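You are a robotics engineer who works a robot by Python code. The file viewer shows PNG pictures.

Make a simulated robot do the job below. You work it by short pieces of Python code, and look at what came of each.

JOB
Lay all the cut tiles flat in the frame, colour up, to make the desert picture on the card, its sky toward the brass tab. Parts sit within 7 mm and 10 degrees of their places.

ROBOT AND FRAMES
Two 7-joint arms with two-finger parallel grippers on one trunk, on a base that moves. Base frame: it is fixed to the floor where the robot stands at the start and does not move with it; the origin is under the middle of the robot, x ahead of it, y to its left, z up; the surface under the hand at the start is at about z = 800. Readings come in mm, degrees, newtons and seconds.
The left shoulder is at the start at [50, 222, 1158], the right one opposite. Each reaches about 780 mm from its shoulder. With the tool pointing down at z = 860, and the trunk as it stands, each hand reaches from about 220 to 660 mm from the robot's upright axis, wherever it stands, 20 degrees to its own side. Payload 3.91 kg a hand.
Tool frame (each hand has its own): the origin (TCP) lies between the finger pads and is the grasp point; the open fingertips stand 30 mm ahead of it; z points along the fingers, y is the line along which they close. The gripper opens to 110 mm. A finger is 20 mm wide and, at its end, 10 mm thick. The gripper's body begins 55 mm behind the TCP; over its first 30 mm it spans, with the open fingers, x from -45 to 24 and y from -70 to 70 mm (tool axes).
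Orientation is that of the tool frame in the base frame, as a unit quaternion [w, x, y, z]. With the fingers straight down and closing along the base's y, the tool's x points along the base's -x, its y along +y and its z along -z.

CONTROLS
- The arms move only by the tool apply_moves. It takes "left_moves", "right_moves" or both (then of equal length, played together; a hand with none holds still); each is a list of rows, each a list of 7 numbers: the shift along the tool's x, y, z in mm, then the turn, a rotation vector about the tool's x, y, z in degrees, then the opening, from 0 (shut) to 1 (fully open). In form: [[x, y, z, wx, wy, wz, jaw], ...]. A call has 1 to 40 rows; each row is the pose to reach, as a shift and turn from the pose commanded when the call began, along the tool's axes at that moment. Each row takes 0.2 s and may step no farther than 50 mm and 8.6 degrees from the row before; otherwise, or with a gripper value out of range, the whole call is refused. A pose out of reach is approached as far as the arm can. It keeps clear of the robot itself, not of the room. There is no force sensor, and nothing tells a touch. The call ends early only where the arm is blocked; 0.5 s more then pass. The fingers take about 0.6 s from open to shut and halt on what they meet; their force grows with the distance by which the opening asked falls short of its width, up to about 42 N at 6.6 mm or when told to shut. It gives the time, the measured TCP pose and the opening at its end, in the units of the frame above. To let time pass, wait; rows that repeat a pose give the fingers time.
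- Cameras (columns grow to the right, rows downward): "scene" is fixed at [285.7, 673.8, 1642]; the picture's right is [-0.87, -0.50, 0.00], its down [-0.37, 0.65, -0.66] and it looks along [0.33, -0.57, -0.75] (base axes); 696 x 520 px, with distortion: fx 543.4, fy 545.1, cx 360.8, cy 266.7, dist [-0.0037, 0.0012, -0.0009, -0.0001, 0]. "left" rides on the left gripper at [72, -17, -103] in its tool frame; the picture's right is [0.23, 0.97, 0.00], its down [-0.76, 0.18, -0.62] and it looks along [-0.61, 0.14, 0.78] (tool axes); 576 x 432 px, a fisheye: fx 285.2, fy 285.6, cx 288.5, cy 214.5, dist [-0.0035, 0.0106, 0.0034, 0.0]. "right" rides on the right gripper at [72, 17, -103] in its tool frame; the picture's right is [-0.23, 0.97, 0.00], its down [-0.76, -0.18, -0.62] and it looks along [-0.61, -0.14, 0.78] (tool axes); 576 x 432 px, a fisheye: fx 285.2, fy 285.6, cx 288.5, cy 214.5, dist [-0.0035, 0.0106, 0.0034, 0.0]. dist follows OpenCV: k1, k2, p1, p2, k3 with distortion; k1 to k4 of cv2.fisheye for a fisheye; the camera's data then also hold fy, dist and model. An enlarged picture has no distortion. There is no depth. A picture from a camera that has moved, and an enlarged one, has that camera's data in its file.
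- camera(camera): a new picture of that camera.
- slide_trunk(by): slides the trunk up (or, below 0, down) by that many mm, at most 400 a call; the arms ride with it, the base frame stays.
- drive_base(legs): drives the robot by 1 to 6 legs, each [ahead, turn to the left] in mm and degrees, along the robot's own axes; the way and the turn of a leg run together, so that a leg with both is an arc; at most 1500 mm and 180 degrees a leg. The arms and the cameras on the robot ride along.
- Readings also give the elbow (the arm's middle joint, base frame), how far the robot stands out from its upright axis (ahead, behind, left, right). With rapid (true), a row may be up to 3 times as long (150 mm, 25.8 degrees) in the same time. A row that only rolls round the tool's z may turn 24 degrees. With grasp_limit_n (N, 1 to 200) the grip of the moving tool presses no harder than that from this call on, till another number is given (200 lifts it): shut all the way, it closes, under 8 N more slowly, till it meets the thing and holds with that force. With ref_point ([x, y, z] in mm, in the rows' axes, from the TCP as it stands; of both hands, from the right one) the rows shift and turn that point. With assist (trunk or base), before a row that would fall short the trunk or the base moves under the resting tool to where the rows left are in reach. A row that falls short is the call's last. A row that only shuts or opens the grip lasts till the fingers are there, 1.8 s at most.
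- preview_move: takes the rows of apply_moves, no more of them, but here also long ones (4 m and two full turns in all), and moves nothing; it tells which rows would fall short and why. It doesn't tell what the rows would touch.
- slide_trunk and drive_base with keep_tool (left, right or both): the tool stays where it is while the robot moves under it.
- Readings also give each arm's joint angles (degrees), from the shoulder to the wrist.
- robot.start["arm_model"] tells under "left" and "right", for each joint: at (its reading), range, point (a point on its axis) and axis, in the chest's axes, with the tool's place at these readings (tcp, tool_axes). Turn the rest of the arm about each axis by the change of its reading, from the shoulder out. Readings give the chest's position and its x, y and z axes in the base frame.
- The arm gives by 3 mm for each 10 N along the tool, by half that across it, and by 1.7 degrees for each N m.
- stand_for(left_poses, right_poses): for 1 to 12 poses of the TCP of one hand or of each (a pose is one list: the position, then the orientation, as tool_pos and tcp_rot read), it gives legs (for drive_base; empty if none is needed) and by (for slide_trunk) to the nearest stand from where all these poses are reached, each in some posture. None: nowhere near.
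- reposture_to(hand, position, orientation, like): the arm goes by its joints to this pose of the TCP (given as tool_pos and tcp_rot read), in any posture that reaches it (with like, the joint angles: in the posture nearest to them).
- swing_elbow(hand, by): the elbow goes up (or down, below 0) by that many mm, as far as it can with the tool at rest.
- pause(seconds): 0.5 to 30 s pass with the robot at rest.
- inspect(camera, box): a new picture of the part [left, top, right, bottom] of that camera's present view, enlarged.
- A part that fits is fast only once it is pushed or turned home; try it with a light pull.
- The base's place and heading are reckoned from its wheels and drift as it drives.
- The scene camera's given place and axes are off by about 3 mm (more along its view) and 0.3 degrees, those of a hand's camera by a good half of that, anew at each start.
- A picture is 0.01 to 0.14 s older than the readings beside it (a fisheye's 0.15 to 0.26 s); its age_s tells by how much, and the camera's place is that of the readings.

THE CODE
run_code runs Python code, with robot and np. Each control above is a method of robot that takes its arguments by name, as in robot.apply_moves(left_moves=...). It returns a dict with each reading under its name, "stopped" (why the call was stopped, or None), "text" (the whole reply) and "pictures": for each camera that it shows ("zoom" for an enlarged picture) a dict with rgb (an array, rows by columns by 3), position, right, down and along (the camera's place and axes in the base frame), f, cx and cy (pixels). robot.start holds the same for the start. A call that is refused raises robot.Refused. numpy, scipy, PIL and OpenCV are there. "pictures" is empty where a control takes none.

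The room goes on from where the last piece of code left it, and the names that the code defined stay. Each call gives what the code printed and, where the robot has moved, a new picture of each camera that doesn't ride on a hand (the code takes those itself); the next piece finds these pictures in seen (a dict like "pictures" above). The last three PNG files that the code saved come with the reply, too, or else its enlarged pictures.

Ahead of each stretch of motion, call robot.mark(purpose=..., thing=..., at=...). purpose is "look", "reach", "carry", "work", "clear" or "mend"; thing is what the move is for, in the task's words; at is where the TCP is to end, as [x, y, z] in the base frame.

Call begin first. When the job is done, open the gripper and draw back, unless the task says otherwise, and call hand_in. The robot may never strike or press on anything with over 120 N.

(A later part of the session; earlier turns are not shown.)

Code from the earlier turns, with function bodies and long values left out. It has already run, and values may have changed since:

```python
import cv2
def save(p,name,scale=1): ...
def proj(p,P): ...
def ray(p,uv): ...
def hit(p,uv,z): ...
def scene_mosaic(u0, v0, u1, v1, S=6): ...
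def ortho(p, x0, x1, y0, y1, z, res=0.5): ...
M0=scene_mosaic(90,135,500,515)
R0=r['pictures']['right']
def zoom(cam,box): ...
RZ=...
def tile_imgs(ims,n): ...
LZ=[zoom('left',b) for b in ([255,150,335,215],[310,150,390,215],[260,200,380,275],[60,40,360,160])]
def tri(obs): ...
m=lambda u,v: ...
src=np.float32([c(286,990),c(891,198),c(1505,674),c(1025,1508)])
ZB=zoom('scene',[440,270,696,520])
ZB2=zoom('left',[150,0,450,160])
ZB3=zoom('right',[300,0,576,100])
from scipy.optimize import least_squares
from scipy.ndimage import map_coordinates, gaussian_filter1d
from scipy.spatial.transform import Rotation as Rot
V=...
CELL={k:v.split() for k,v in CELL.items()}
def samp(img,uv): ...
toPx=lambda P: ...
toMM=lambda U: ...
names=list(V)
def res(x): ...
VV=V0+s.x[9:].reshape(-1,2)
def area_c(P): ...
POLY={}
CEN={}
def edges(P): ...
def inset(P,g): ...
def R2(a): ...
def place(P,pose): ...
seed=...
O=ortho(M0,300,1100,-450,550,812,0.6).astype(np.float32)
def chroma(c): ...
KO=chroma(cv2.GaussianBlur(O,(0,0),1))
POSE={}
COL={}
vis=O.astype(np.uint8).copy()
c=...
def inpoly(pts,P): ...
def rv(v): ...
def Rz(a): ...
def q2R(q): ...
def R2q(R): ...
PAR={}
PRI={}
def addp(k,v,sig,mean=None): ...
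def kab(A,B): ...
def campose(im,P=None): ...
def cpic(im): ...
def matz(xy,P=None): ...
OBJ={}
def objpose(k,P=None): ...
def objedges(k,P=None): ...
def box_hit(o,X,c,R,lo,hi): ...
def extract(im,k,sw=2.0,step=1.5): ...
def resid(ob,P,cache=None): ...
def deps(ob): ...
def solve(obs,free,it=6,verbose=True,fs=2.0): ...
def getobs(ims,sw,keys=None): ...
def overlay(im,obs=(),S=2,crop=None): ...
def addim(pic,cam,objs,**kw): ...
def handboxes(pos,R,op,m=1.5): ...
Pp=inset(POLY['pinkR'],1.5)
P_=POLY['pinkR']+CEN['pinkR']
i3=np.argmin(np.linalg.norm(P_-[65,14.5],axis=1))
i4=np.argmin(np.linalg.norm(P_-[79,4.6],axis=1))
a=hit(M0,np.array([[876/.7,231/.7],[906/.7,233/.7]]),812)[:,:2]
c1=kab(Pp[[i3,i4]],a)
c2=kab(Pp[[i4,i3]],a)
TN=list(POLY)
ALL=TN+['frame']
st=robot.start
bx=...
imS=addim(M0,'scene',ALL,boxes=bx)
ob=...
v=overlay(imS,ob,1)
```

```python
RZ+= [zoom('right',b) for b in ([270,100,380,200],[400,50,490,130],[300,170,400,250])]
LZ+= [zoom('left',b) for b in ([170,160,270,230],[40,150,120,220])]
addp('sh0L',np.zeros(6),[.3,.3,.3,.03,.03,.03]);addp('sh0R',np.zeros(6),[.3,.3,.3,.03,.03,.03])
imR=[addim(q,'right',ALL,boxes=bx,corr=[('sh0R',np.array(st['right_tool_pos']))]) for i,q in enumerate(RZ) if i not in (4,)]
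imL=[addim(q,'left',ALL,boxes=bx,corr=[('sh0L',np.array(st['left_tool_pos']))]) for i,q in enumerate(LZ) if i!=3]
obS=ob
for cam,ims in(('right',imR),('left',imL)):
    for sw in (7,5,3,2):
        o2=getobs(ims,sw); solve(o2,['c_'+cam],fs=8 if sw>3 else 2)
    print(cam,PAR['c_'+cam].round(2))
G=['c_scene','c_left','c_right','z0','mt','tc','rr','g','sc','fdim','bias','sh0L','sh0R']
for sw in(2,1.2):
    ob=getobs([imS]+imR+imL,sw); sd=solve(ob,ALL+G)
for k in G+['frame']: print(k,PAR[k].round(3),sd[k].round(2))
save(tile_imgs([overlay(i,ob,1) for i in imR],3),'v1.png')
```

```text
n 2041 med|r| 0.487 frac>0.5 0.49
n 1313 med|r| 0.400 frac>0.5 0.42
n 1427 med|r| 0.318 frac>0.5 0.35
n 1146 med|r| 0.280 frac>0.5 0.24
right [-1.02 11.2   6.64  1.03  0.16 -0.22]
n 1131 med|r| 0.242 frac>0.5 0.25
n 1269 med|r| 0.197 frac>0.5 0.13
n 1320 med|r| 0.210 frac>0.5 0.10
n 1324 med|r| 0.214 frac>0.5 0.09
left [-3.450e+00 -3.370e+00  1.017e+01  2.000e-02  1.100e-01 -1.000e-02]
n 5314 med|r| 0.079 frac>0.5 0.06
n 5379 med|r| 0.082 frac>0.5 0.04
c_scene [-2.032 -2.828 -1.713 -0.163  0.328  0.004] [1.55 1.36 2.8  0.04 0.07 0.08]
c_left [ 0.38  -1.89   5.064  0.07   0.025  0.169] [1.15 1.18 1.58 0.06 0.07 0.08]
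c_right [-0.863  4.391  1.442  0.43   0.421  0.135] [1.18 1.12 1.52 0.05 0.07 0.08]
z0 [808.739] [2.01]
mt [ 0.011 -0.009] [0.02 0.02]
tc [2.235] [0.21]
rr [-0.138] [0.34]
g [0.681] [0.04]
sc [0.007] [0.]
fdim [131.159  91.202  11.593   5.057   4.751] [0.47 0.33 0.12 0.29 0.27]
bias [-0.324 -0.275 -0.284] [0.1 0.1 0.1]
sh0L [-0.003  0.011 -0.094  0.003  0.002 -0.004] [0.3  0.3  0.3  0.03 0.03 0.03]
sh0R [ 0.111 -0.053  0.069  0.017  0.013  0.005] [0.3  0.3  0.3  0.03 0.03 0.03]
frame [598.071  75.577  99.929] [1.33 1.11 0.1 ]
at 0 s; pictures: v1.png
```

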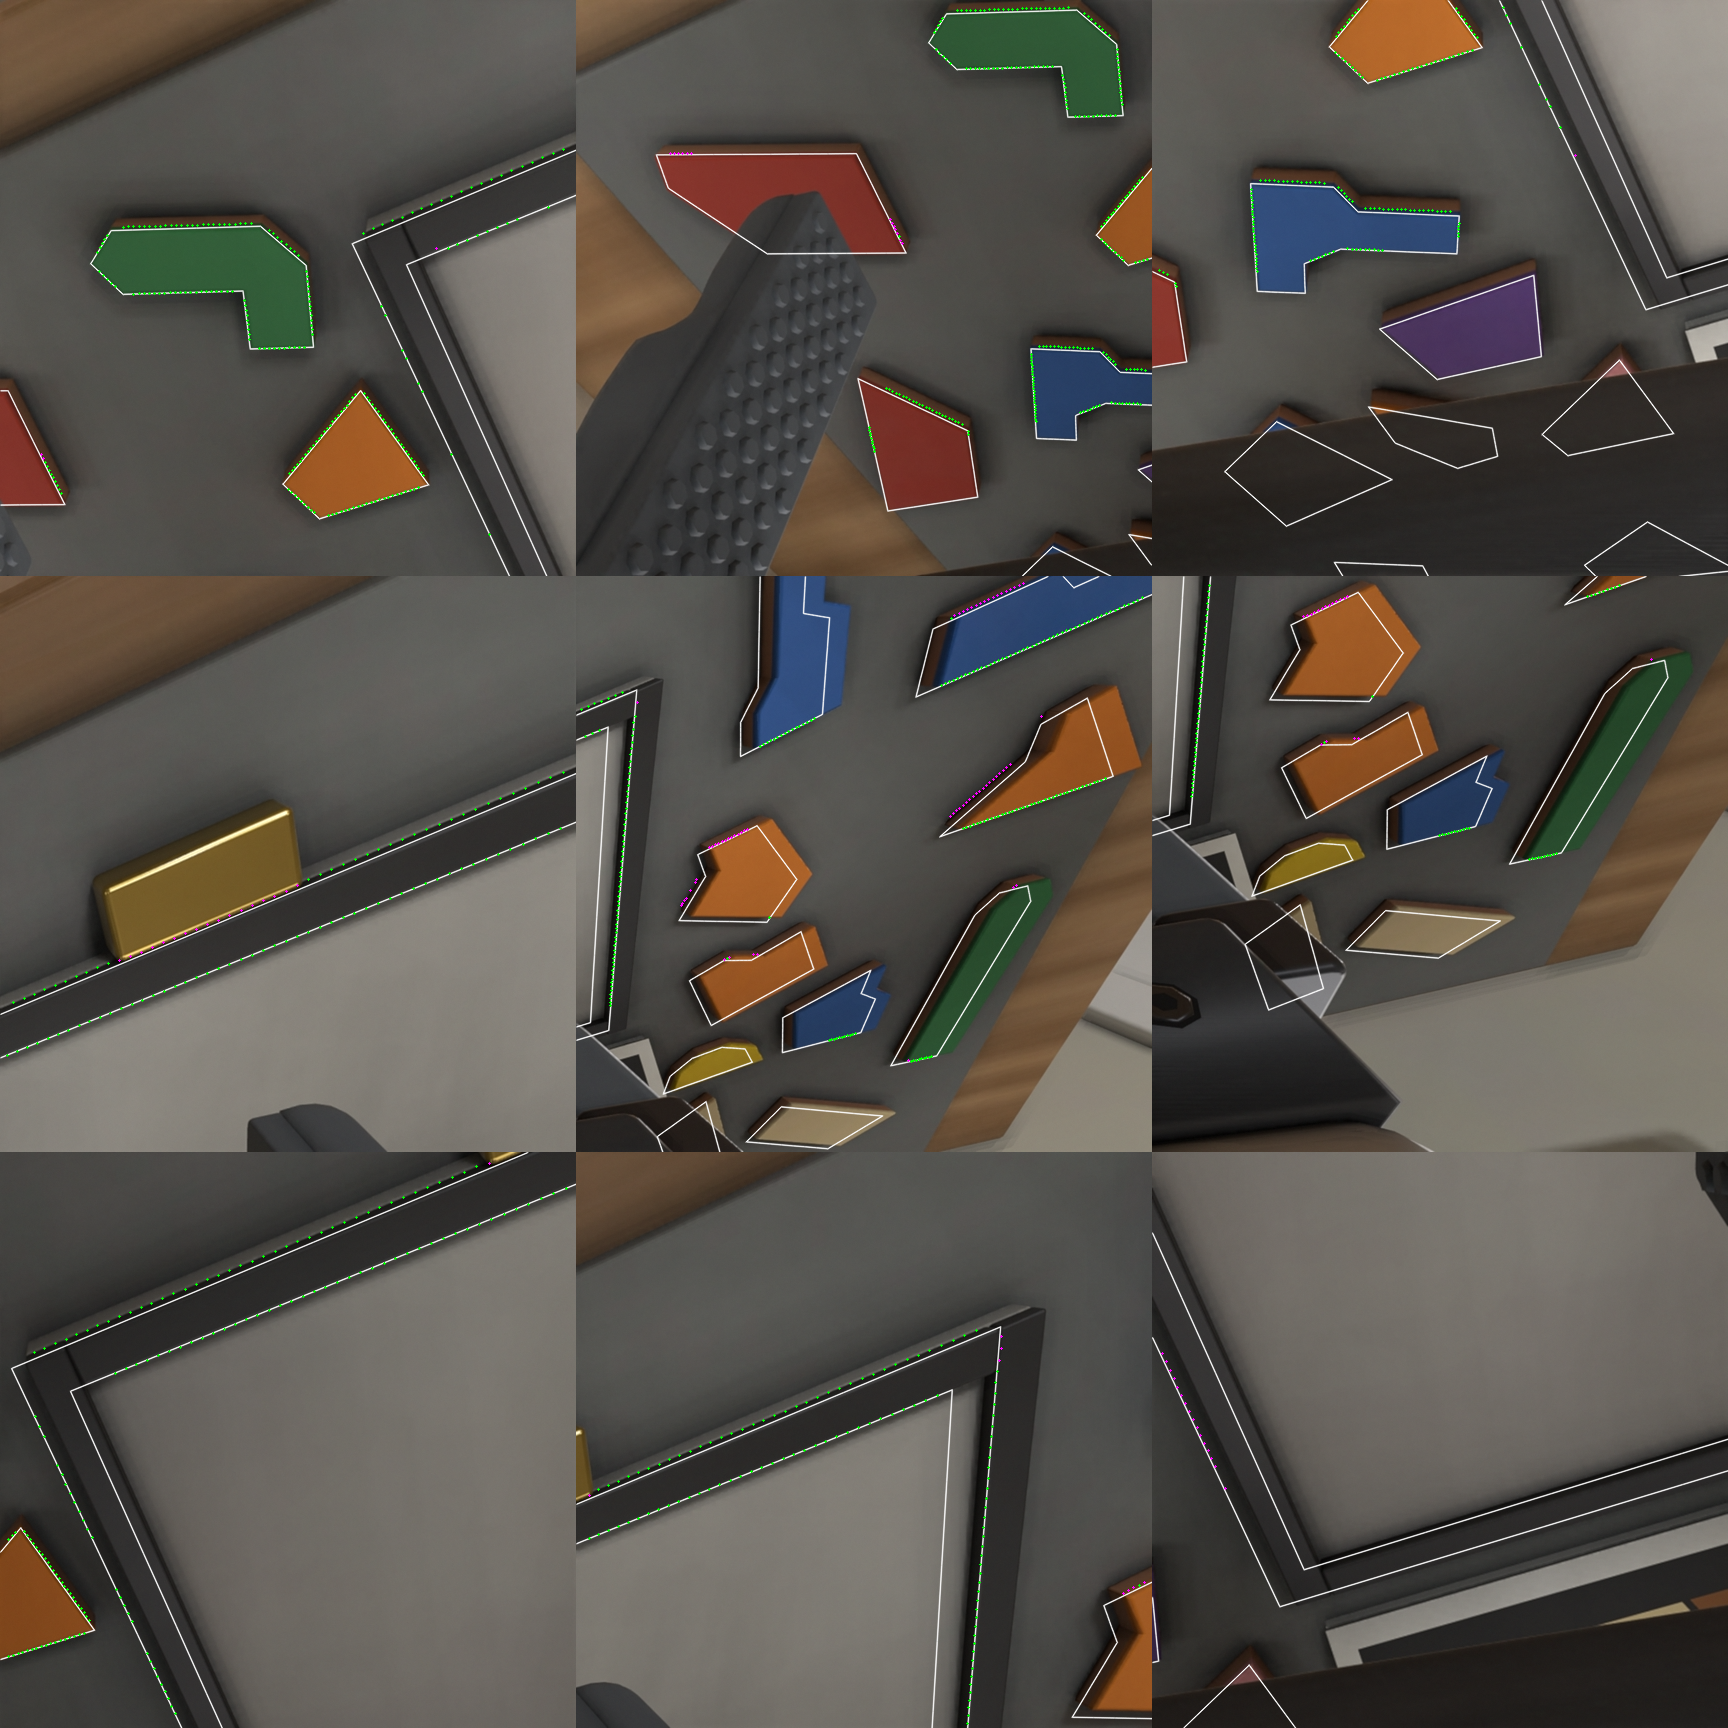

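```python
def blob(im,k,rad=16):
    p=cpic(im); t,Ro=objpose(k); A,d,nn,L,H,tc,rr=objedges(k)
    X=np.c_[A,np.full(len(A),H)]@Ro.T+t
    if ((X-p['position'])@p['along']).min()<20: return None
    Rr=np.abs(A).max()+rad; res_=0.5
    gx=np.arange(-Rr,Rr,res_); Xg,Yg=np.meshgrid(gx,gx)
    W=np.stack([Xg,Yg,np.full_like(Xg,H-1)],-1)@Ro.T+t
    c=samp(im['f'],proj(p,W)); valid=np.isfinite(c).all(-1); K=chroma(np.nan_to_num(c)); kr=chroma(COL[OBJ[k]['name']])
    mk=(np.linalg.norm(K-kr,axis=-1)<0.3*np.linalg.norm(kr)+0.02).astype(np.uint8)
    mk=cv2.morphologyEx(mk,cv2.MORPH_OPEN,np.ones((3,3)))
    n,lab,stt,cen=cv2.connectedComponentsWithStats(mk); a0=abs(area_c(A)[0])
    for i in range(1,n):
        if 0.88<stt[i,4]*res_**2/a0<1.2:
            cc=cen[i]*res_-Rr
            if np.linalg.norm(cc)<rad: return proj(p,np.r_[cc,H-1]@Ro.T+t)
    return None
for k in('c_scene','c_left','c_right','sh0L','sh0R'): PAR[k][:]=0
PAR['z0'][:]=803;PAR['sc'][:]=0.01;PAR['rr'][:]=1;PAR['bias'][:]=0;PAR['mt'][:]=0
B=[]
for im in [imS]+imR+imL:
    for k in TN:
        u=blob(im,k)
        if u is not None: B.append((im,k,u))
print([(b[0]['cam'],b[1]) for b in B if b[0]['cam']!='scene'])
ks=['c_scene','c_left','c_right','z0']; tl=sorted({b[1] for b in B})
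def setx(x):
    i=0
    for k in ks: PAR[k]=x[i:i+len(PAR[k])].copy(); i+=len(PAR[k])
    for k in tl: PAR[k][:2]=x[i:i+2]; i+=2
def f(x):
    setx(x); r=[]
    for im,k,u in B:
        t,_=objpose(k); r+=list(hit(cpic(im),u,t[2]+9)[:2]-t[:2])
    return np.r_[np.array(r)/0.7,np.concatenate([(PAR[k]-PRI[k][0])/PRI[k][1] for k in ks])]
s=least_squares(f,np.concatenate([PAR[k] for k in ks]+[PAR[k][:2] for k in tl]),loss='soft_l1'); setx(s.x)
print({k:PAR[k].round(2) for k in ks}); print(s.fun[:2*len(B)].round(1))
for sw in(5,3): solve(getobs([imS],sw),ALL,fs=6)
for sw in(3,2,1.2):
    ob=getobs([imS]+imR+imL,sw); sd=solve(ob,ALL+G)
for k in G+['frame']: print(k,PAR[k].round(3),sd[k].round(2))
save(tile_imgs([overlay(i,ob,1) for i in imR],3),'v1.png')
```

```text
[('right', 'orangeT'), ('right', 'armR'), ('right', 'redL'), ('right', 'armR'), ('right', 'blue3'), ('right', 'purple'), ('right', 'blue2'), ('right', 'blue4'), ('right', 'orangeR'), ('right', 'orangeC'), ('right', 'orangeB'), ('right', 'trunk'), ('right', 'tanL'), ('right', 'blue4'), ('right', 'orangeC'), ('right', 'orangeB'), ('right', 'trunk'), ('right', 'tanL'), ('left', 'blue2'), ('left', 'blue1'), ('left', 'armL'), ('left', 'blue1'), ('left', 'orangeR'), ('left', 'orangeC'), ('left', 'armR')]
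{'c_scene': array([ 0.81,  0.73,  0.14,  0.17,  0.38, -0.11]), 'c_left': array([ 0.2 , -0.77,  1.22,  0.09,  0.03, -0.  ]), 'c_right': array([-0.03,  1.3 , -0.79, -0.15,  0.09,  0.15]), 'z0': array([815.08])}
[ 0.1 -0.3 -1.2 -0.8 -0.1 -0.2  0.3 -0.2  0.1  0.   0.  -0.   0.  -0.
 -0.1  0.1  0.  -0.  -0.2  0.7  0.  -0.  -0.   0.2  0.2  0.5  0.2  0.4
  0.1 -0.4  0.1 -0.2  0.1  0.1  0.   0.1  0.  -0.   0.1 -0.1 -0.1  0.
  0.  -0.2 -0.1 -0.1  0.1  0.2 -0.1 -0.   9.7  4.1 -0.1  0.1 -0.2 -0.4
 -0.2 -0.3 -0.1 -0.3 -0.1  0.2 -0.  -0.2 -0.2  0.1 -0.1 -0.3 -0.1 -0.1
 -0.   0.2  0.   0.1 -0.2 -0.4 -0.1  0.3 -0.1  0.2 -0.  -0.   0.4 -0.2
  0.1  0.1  0.1 -0. ]
n 2852 med|r| 0.131 frac>0.5 0.15
n 2907 med|r| 0.118 frac>0.5 0.09
n 6580 med|r| 0.075 frac>0.5 0.09
n 6256 med|r| 0.069 frac>0.5 0.07
n 6151 med|r| 0.066 frac>0.5 0.03
c_scene [-0.191  1.499 -2.339  0.217  0.225 -0.089] [1.53 1.33 2.8  0.03 0.07 0.08]
c_left [ 3.37e-01  5.31e-01  2.91e+00  1.73e-01 -5.20e-02  2.00e-03] [1.15 1.19 1.58 0.06 0.07 0.08]
c_right [-0.862  2.879  2.834 -0.204  0.119  0.094] [1.17 1.12 1.52 0.04 0.07 0.08]
z0 [811.293] [2.]
mt [0.002 0.002] [0.02 0.02]
tc [2.371] [0.18]
rr [-0.192] [0.29]
g [0.784] [0.03]
sc [0.006] [0.]
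fdim [132.011  91.831  11.676   4.706   4.568] [0.47 0.34 0.14 0.3  0.29]
bias [-0.026 -0.037 -0.176] [0.1  0.1  0.08]
sh0L [ 0.036  0.019 -0.022 -0.003  0.005 -0.001] [0.3  0.3  0.3  0.03 0.03 0.03]
sh0R [ 0.087 -0.048  0.024  0.004 -0.005  0.   ] [0.3  0.3  0.3  0.03 0.03 0.03]
frame [600.565  74.018  99.971] [1.34 1.11 0.1 ]
at 0 s; pictures: v1.png
```

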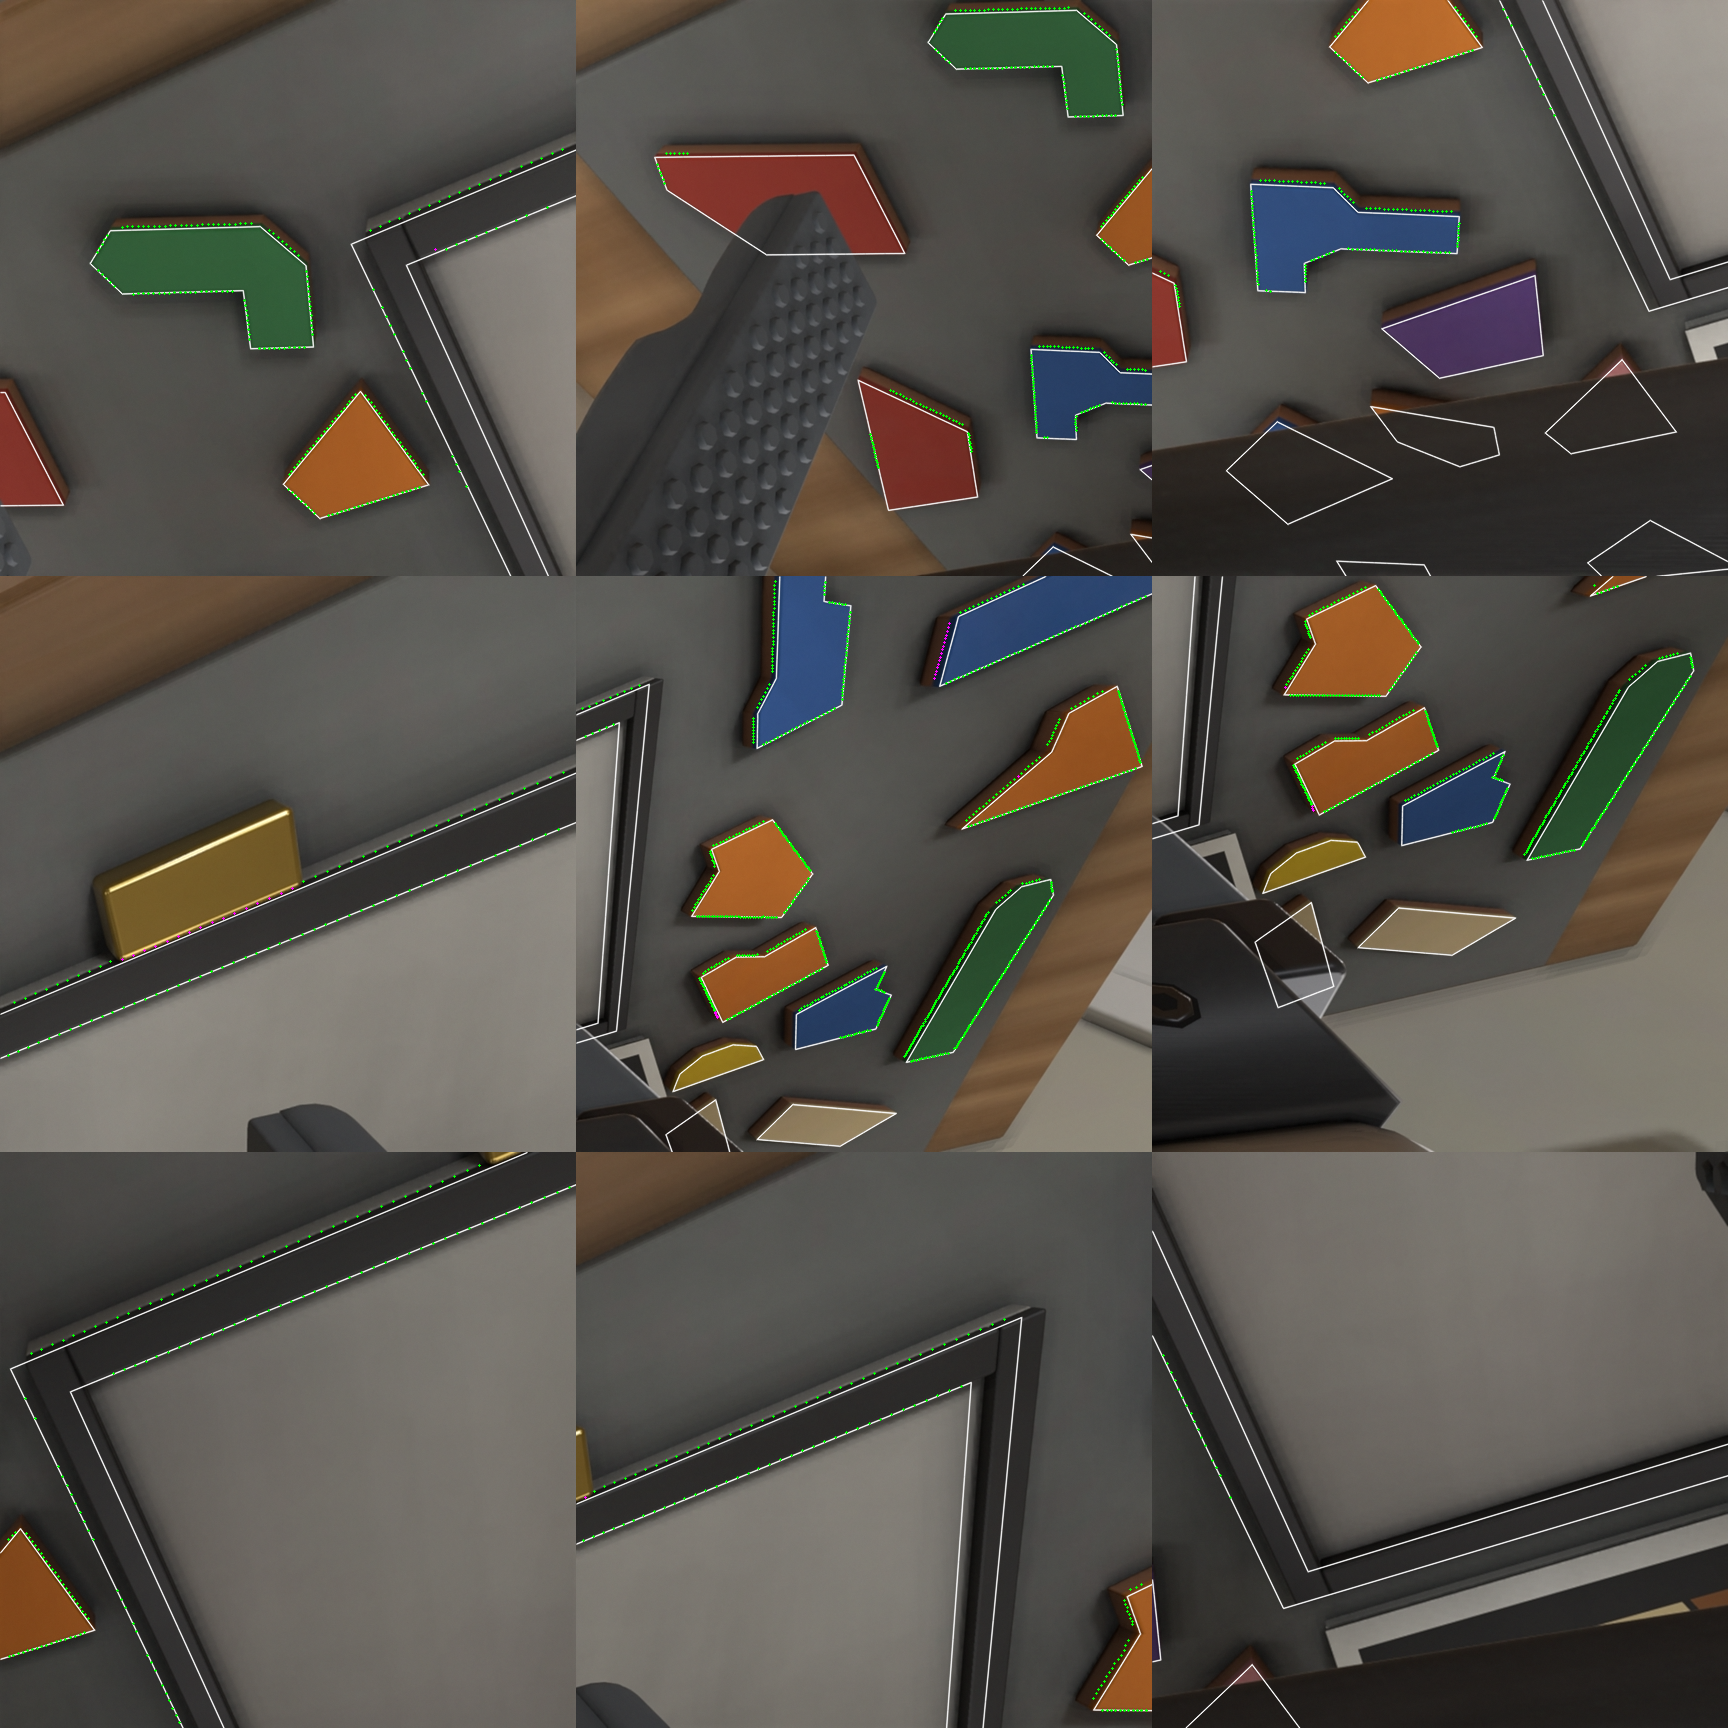

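```python
PAR['frame']+=[-2.2,4.0,0];PAR['fdim'][3]+=5.5;PAR['fdim'][:2]*=0.993
PRI['fdim']=(np.array([131,91,12,8,5.]),np.array([5,5,3,10,3.]))
for sw in(3,2):
    o2=getobs([imS]+imR+imL,sw,['frame']); solve(o2,['frame','fdim'],fs=4)
PRI['rr']=(np.array([1.]),np.array([0.3]))
for sw in(1.5,1.2):
    ob=getobs([imS]+imR+imL,sw); sd=solve(ob,ALL+G)
for k in G+['frame']: print(k,PAR[k].round(3),sd[k].round(2))
save(tile_imgs([overlay(i,ob,1) for i in imR],3),'v1.png')
def sideprof(im,k,e,z0=-14,z1=16):
    p=cpic(im); t,Ro=objpose(k);A,d,nn,L,H,tc,rr=objedges(k)
    s=np.linspace(0,L[e],160); zs=np.arange(z1,z0,-0.1)
    X=np.stack([A[e,0]+s[None]*d[e,0]+0*zs[:,None],A[e,1]+s[None]*d[e,1]+0*zs[:,None],zs[:,None]+0*s[None]],-1)@Ro.T+t
    c=np.nan_to_num(samp(im['f'],proj(p,X))); c=np.clip(c*1.8,0,255).astype(np.uint8)
    for z in range(z0+2,z1,2):
        v=int((z1-z)*10); cv2.line(c,(0,v),(12,v),(255,255,255),1); cv2.putText(c,str(z),(14,v+4),0,0.35,(255,255,255),1)
    return c
ims=[]
for im,k in [(imS,'blue5'),(imS,'purple'),(imS,'armR'),(imS,'blue3'),(imS,'blue2'),(imR[2],'purple'),(imR[2],'blue3'),(imR[5],'blue4'),(imS,'frame')]:
    p=cpic(im); t,Ro=objpose(k);A,d,nn,L,H,tc,rr=objedges(k); ol=Ro.T@(p['position']-t)
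    sc_=((ol[:2]-A)*nn).sum(1)*(L>15); 
    if k=='frame': sc_[:4]=0
    ims.append(sideprof(im,k,sc_.argmax()))
save(tile_imgs(ims,5),'v2.png',2)
```

```text
n 1400 med|r| 0.057 frac>0.5 0.11
n 1404 med|r| 0.069 frac>0.5 0.05
n 6733 med|r| 0.062 frac>0.5 0.01
n 6746 med|r| 0.062 frac>0.5 0.01
c_scene [-0.293  1.618 -2.502  0.228  0.226 -0.095] [1.53 1.32 2.8  0.03 0.07 0.08]
c_left [ 0.494  0.421  2.91   0.154 -0.069 -0.01 ] [1.15 1.19 1.58 0.06 0.07 0.08]
c_right [-1.003  2.979  2.793 -0.209  0.125  0.092] [1.17 1.12 1.52 0.04 0.07 0.08]
z0 [811.64] [1.99]
mt [0.002 0.002] [0.02 0.02]
tc [2.687] [0.15]
rr [0.351] [0.22]
g [0.749] [0.03]
sc [0.006] [0.]
fdim [131.358  91.055  11.313   8.917   5.099] [0.46 0.32 0.09 0.18 0.18]
bias [-0.053 -0.087 -0.205] [0.1  0.1  0.08]
sh0L [ 0.032  0.023 -0.025 -0.003  0.004 -0.001] [0.3  0.3  0.3  0.03 0.03 0.03]
sh0R [ 0.088 -0.053  0.026  0.004 -0.006  0.001] [0.3  0.3  0.3  0.03 0.03 0.03]
frame [597.297  77.218  99.974] [1.33 1.1  0.1 ]
at 0 s; pictures: v1.png, v2.png
```

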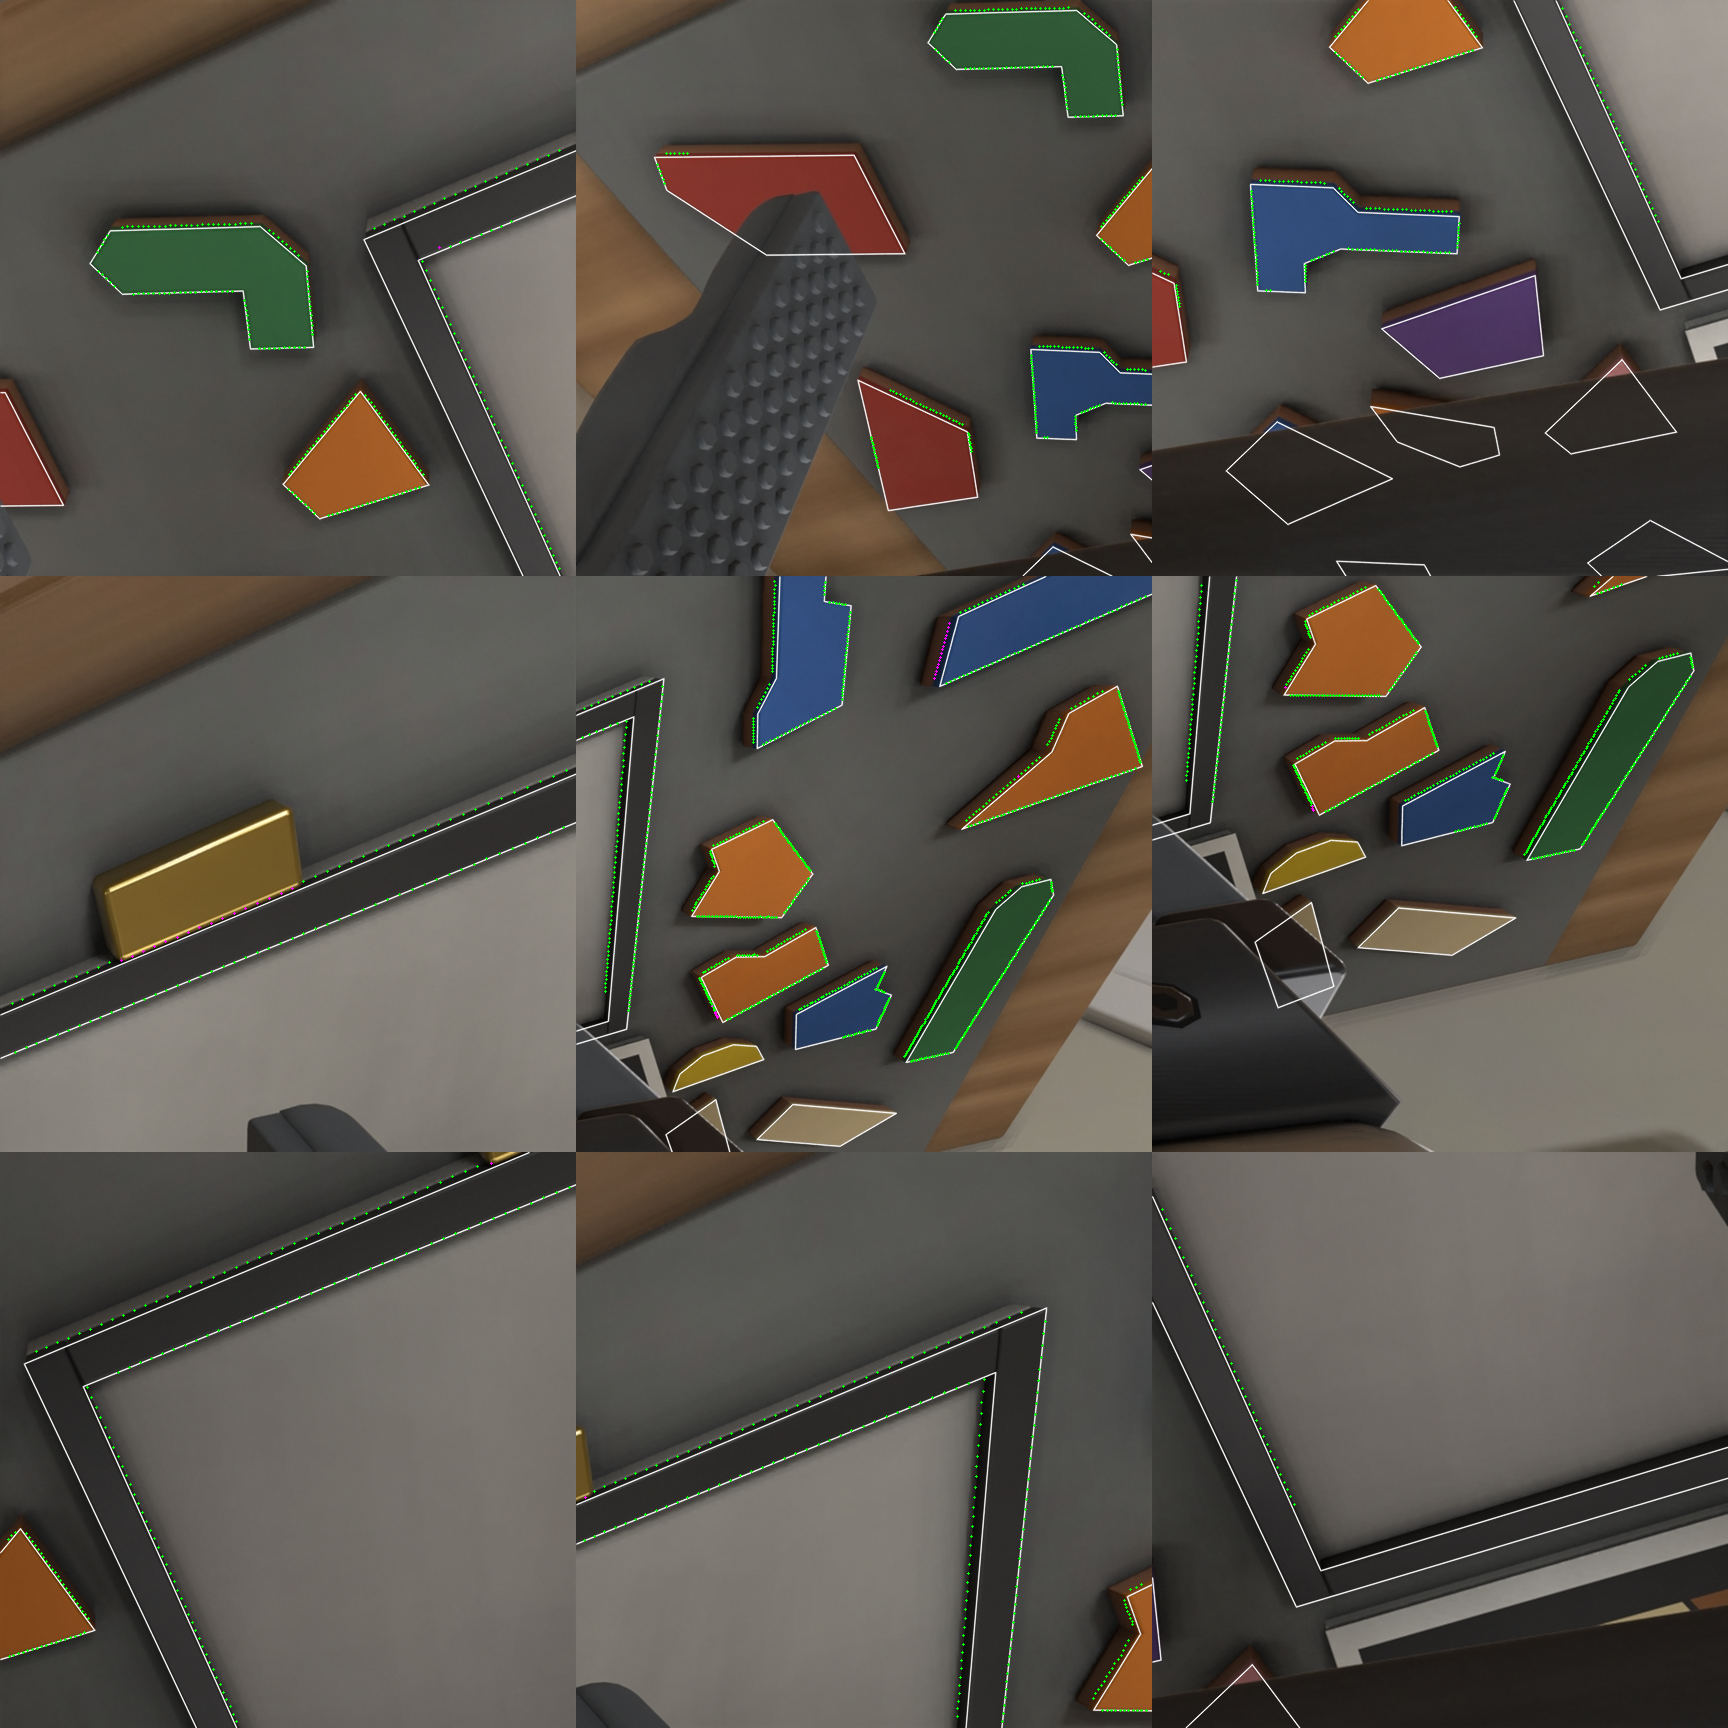

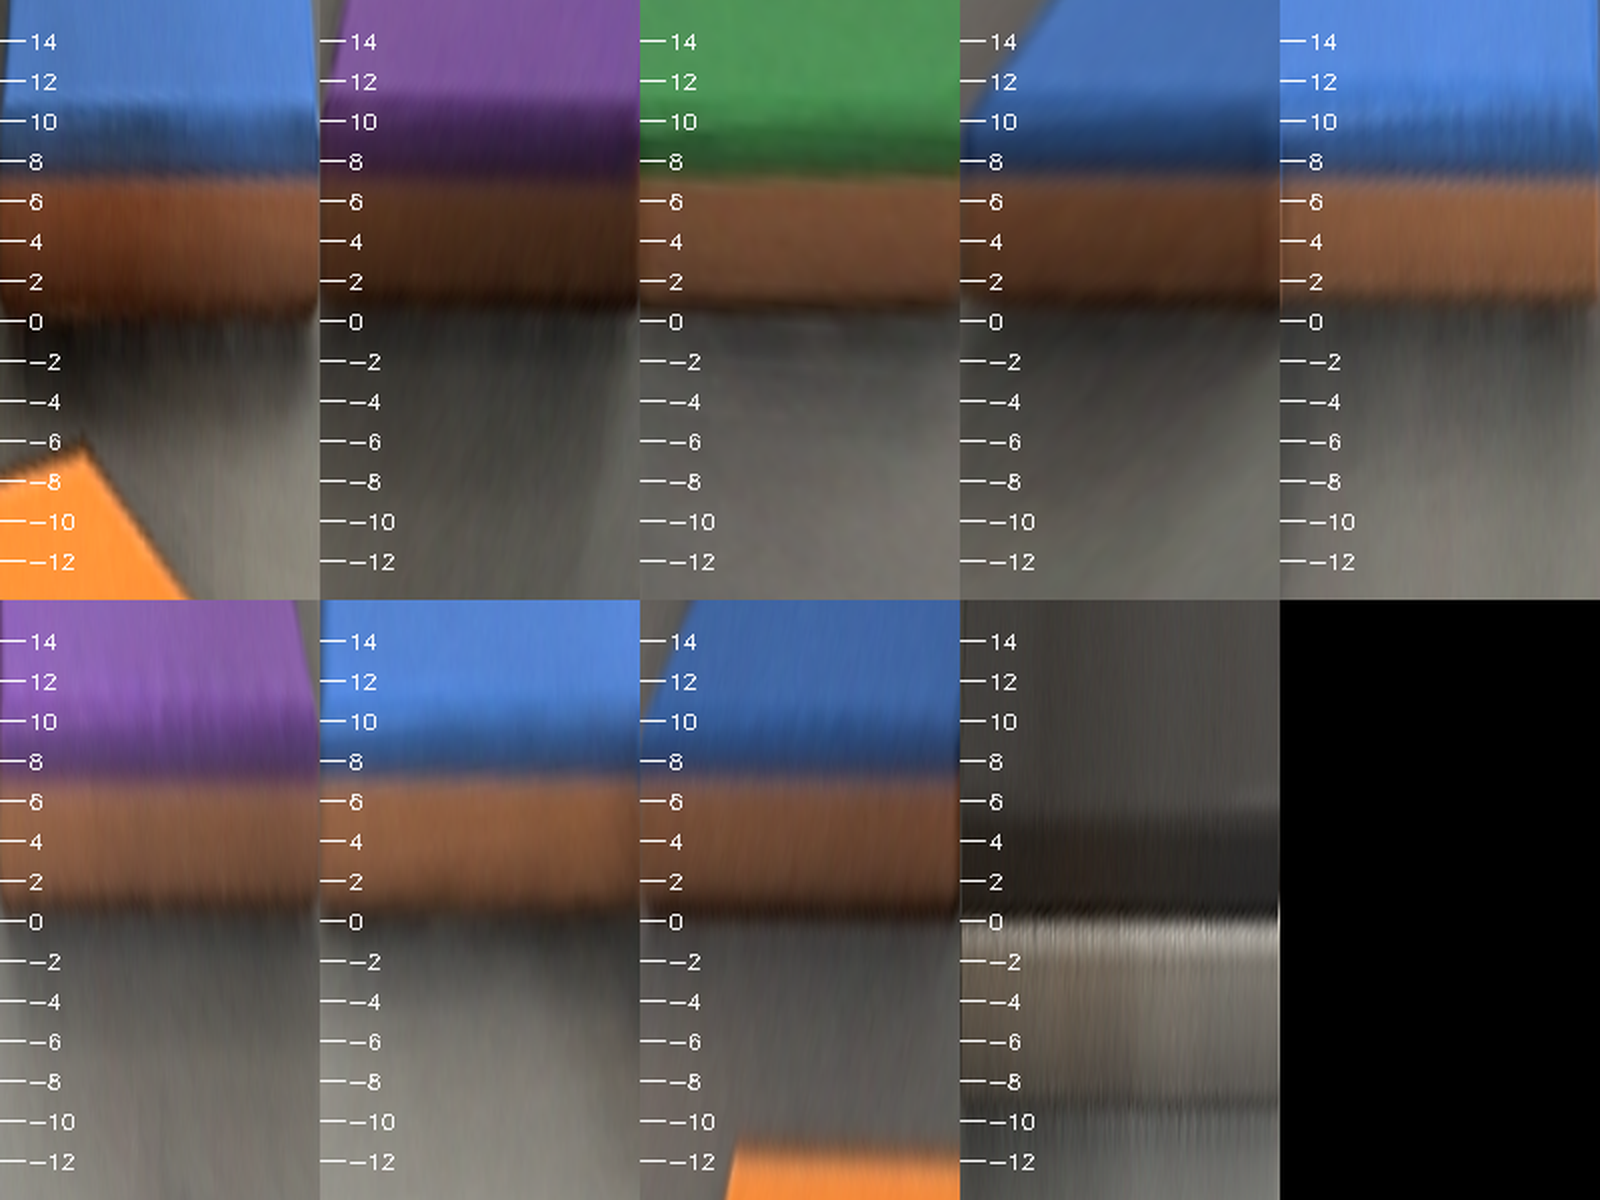

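```python
pS=cpic(imS); TH=PAR['frame'][2]-90; nv=np.array([np.cos(np.radians(TH)),np.sin(np.radians(TH)),0]); tv=np.array([-nv[1],nv[0],0])
nt=lambda X:np.stack([np.asarray(X)@nv,np.asarray(X)@tv,np.asarray(X)[...,2]],-1).round(1)
def cs(pic,cam): return cpic(dict(pic=pic,cam=cam))
def hitn(p,uv,nrm,dist):
    d=ray(p,np.array(uv,float)); return p['position']+d*((dist-p['position']@nrm)/(d@nrm))[...,None]
# card
d=ray(pS,src.astype(float)); a=np.linalg.solve(np.stack([d[1],d[3],-d[2]],1),d[0]); P=np.array([d[0],d[1]*a[0],d[2]*a[2],d[3]*a[1]])
nc=np.cross(P[1]-P[0],P[3]-P[0]);nc/=np.linalg.norm(nc)
cc=np.array([c(42,944),c(788,31),c(1606,671),c(1066,1648)]) if callable(c) else np.array([(420+u/1.5,100+v/1.5) for u,v in[(42,944),(788,31),(1606,671),(1066,1648)]])
b0=hit(pS,cc[3],815); CC=hitn(pS,cc,nc,b0@nc); print('card',nt(CC),'pic width',np.linalg.norm(np.diff(hitn(pS,src[:2],nc,b0@nc),axis=0)))
print('frame',nt(np.r_[PAR['frame'][:2],820]))
S0=cs(robot.start['pictures']['scene'],'scene')
print('table',nt(hit(S0,np.array([[168,1098],[745,332],[1258,452],[1010,1290]])/2.5,808)))
print('mat',nt(hit(S0,np.array([[257,1010],[722,377],[1214,490],[968,1272]])/2.5,812)))
wall=nt(hit(S0,np.array([168,1098])/2.5,808))[0]+5
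print('sill back',nt(hitn(S0,np.array([[125,835],[655,228]])/2.5,nv,wall)))
for z in(900,950,1000): print('sill front',nt(hit(S0,np.array([[182,860],[708,232]])/2.5,z)))
print('counter',nt(hitn(S0,np.array([[745,247],[745,282]])/2.5,nv,wall)))
Lb=cs(ZB2,'left'); Sb=cs(ZB,'scene'); Rb=cs(ZB3,'right')
f_=lambda u,v:np.array([u/1.3-696,v/1.3])
print('bin,legs',nt(hit(Lb,np.array([f_(1060,493),f_(1352,425),f_(955,402)]),0)),nt(hit(Lb,f_(1060,493),300)))
print('knee',tri([(Lb,f_(1014,132)),(Sb,np.array([503,400])/1.3)]))
for y in (0,50,100): print('pelvis',hitn(Sb,np.array([[818,400],[838,270],[880,495],[880,630],[680,495],[540,540]])/1.3,np.array([0,1.,0]),y).round())
for x,y in [(900,-180),(880,0),(850,400),(950,0),(1000,0)]:
    print(x,y,robot.stand_for(right_poses=[[x,y,847,0,0,1,0]])['text'],robot.stand_for(left_poses=[[x,y,847,0,0,1,0]])['text'])
for k in TN: print(k,nt(np.r_[PAR[k][:2],0])[:2],(PAR[k][2]-TH).round(1))
```

```text
card [[ 925.6  133.7  953.1]
 [ 924.  -168.7  954.1]
 [ 726.  -167.3  816.5]
 [ 726.8  133.5  815. ]] pic width 259.2083290605561
frame [601.6 -27.4 820. ]
table [[ 961.2  426.2  808. ]
 [ 955.1 -464.   808. ]
 [ 415.2 -453.2  808. ]
 [ 420.2  355.5  808. ]]
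mat [[ 943.8  356.8  812. ]
 [ 942.7 -380.5  812. ]
 [ 444.1 -379.8  812. ]
 [ 446.2  355.5  812. ]]
sill back [[ 966.2  347.3  991.9]
 [ 966.2 -332.7  998.9]]
sill front [[ 998.4  312.4  900. ]
 [ 999.6 -490.3  900. ]]
sill front [[ 958.   332.9  950. ]
 [ 959.1 -415.7  950. ]]
sill front [[ 917.5  353.4 1000. ]
 [ 918.6 -341.2 1000. ]]
counter [[ 966.2 -503.8  882.3]
 [ 966.2 -496.4  845.7]]
bin,legs [[ 624.4 -263.2    0. ]
 [ 441.6  408.7    0. ]
 [ 443.9 -457.9    0. ]] [ 529.4 -162.4  300. ]
knee (array([125.5, -78.3, 449. ]), [5.2, 5.2])
pelvis [[ -14.    0.  738.]
 [  30.    0.  867.]
 [ -85.    0.  667.]
 [-159.    0.  504.]
 [   7.    0.  557.]
 [  62.    0.  396.]]
pelvis [[   8.   50.  805.]
 [  49.   50.  925.]
 [ -57.   50.  739.]
 [-126.   50.  588.]
 [  27.   50.  637.]
 [  78.   50.  488.]]
pelvis [[ 30. 100. 872.]
 [ 68. 100. 982.]
 [-30. 100. 811.]
 [-93. 100. 672.]
 [ 48. 100. 718.]
 [ 95. 100. 580.]]
900 -180 legs: [[0.0, -18.4], [237.2, 0.0], [0.0, 78.4]]
by: -100.0 legs: [[0.0, -33.7], [270.4, 0.0], [0.0, -26.3]]
by: -100.0
880 0 legs: [[0.0, -18.4], [237.2, 0.0], [0.0, 78.4]]
by: -100.0 legs: [[0.0, -18.4], [237.2, 0.0], [0.0, -41.6]]
by: 0.0
850 400 legs: [[0.0, 61.4], [939.7, 0.0], [0.0, -61.4]]
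by: 0.0 legs: [[0.0, 18.4], [237.2, 0.0], [0.0, -33.4]]
by: -100.0
950 0 legs: [[0.0, -18.4], [237.2, 0.0], [0.0, 108.4]]
by: -100.0 legs: [[0.0, -18.4], [237.2, 0.0], [0.0, -41.6]]
by: -100.0
1000 0 legs: [[0.0, -18.4], [237.2, 0.0], [0.0, 108.4]]
by: -100.0 legs: [[225.0, 0.0], [0.0, -90.0]]
by: -100.0
blue1 [539.  278.4] 184.2
blue2 [511.8 174.9] 279.2
blue3 [ 630.3 -261.9] 153.7
blue4 [750.4 246. ] 268.2
purple [ 692.5 -235.7] 92.3
blue5 [ 738.4 -331. ] 118.5
pinkL [ 753.9 -205.9] 342.0
orangeT [ 566.3 -204.9] 16.7
pinkR [ 845.1 -218.1] 46.6
orangeL [ 739.5 -270. ] 91.5
orangeR [618.9 309.5] 1.5
sun [765.4 178.2] 97.8
redL [ 632.8 -349.4] 335.2
redR [ 508.6 -323.6] 247.6
orangeC [625.1 175.4] 156.2
orangeB [697.8 192. ] 112.7
trunk [754.  316.2] 85.1
armL [472.3 257.6] 343.3
armR [ 494.6 -213.3] 158.5
tanL [861.  259.9] 61.0
brown [ 847.7 -332.7] -6.0
tanR [856.2 180.9] 16.2
at 0 s; pictures: scene
```

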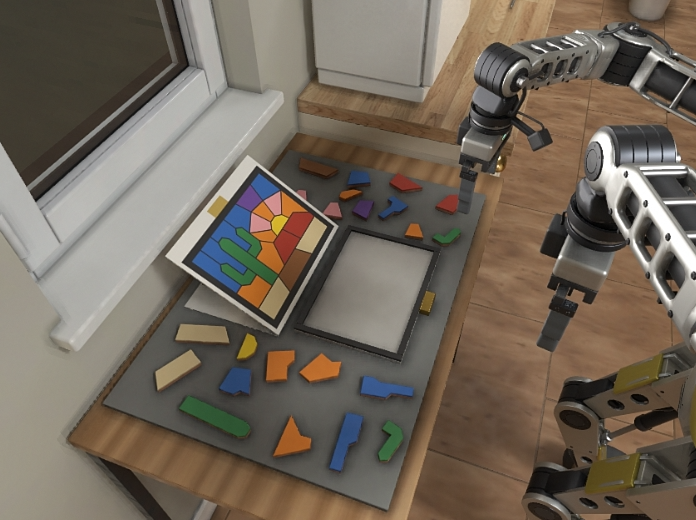

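```python
def toolview(p,pos,R,plane,val,rng,res=0.3):
    # orthographic resample on a plane of the tool frame
    a=np.arange(rng[0],rng[1],res); b=np.arange(rng[2],rng[3],res); A_,B_=np.meshgrid(a,b); C_=np.full_like(A_,val)
    L={'y':np.stack([A_,C_,B_],-1),'x':np.stack([C_,A_,B_],-1),'z':np.stack([B_,A_,C_],-1)}[plane]
    uv=proj(p,L@R.T+pos).astype(np.float32); o=cv2.remap(p['rgb'],uv[...,0],uv[...,1],cv2.INTER_LINEAR)
    o=np.clip(o*1.5,0,255).astype(np.uint8); g=o.copy(); stp=10 if res<0.15 else 20
    for x in range(int(np.ceil(rng[0]/stp))*stp,int(rng[1]),stp):
        u=int((x-rng[0])/res); cv2.line(g,(u,0),(u,o.shape[0]),(0,255,255),1); cv2.putText(o,str(x),(u+2,12),0,0.4,(255,255,0),1)
    for x in range(int(np.ceil(rng[2]/stp))*stp,int(rng[3]),stp):
        u=int((x-rng[2])/res); cv2.line(g,(0,u),(o.shape[1],u),(0,255,255),1); cv2.putText(o,str(x),(2,u-2),0,0.4,(255,255,0),1)
    return cv2.addWeighted(o,0.75,g,0.25,0)
zR=zoom('scene',[430,35,590,220]); zL=zoom('scene',[510,120,690,360])
pr=np.array(st['right_tool_pos']);Rr_=q2R(st['right_tcp_rot']);pl=np.array(st['left_tool_pos']);Rl_=q2R(st['left_tcp_rot'])
save(tile_imgs([zR['rgb'],zL['rgb']],2),'v1.png',1.3)
save(tile_imgs([toolview(cs(zR,'scene'),pr,Rr_,'y',17,(-110,130,-260,60),0.4),toolview(cs(zL,'scene'),pl,Rl_,'y',55,(-110,130,-260,60),0.4),toolview(cs(R0,'right'),pr,Rr_,'x',24,(-100,100,-140,-20),0.33)],3),'v2.png')
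fz=[zoom('right',[160,150,240,230]),zoom('right',[370,110,450,190]),zoom('left',[140,115,220,195]),zoom('left',[360,160,440,240])]
save(tile_imgs([toolview(cs(fz[0],'right'),pr,Rr_,'y',-55,(-20,20,0,45),0.08),toolview(cs(fz[1],'right'),pr,Rr_,'y',55,(-20,20,0,45),0.08),toolview(cs(fz[2],'left'),pl,Rl_,'y',-55,(-20,20,0,45),0.08),toolview(cs(fz[3],'left'),pl,Rl_,'y',55,(-20,20,0,45),0.08)]+[q['rgb'] for q in fz],4),'v3.png',0.85)
```

```text
at 0 s; pictures: v1.png, v2.png, v3.png
```

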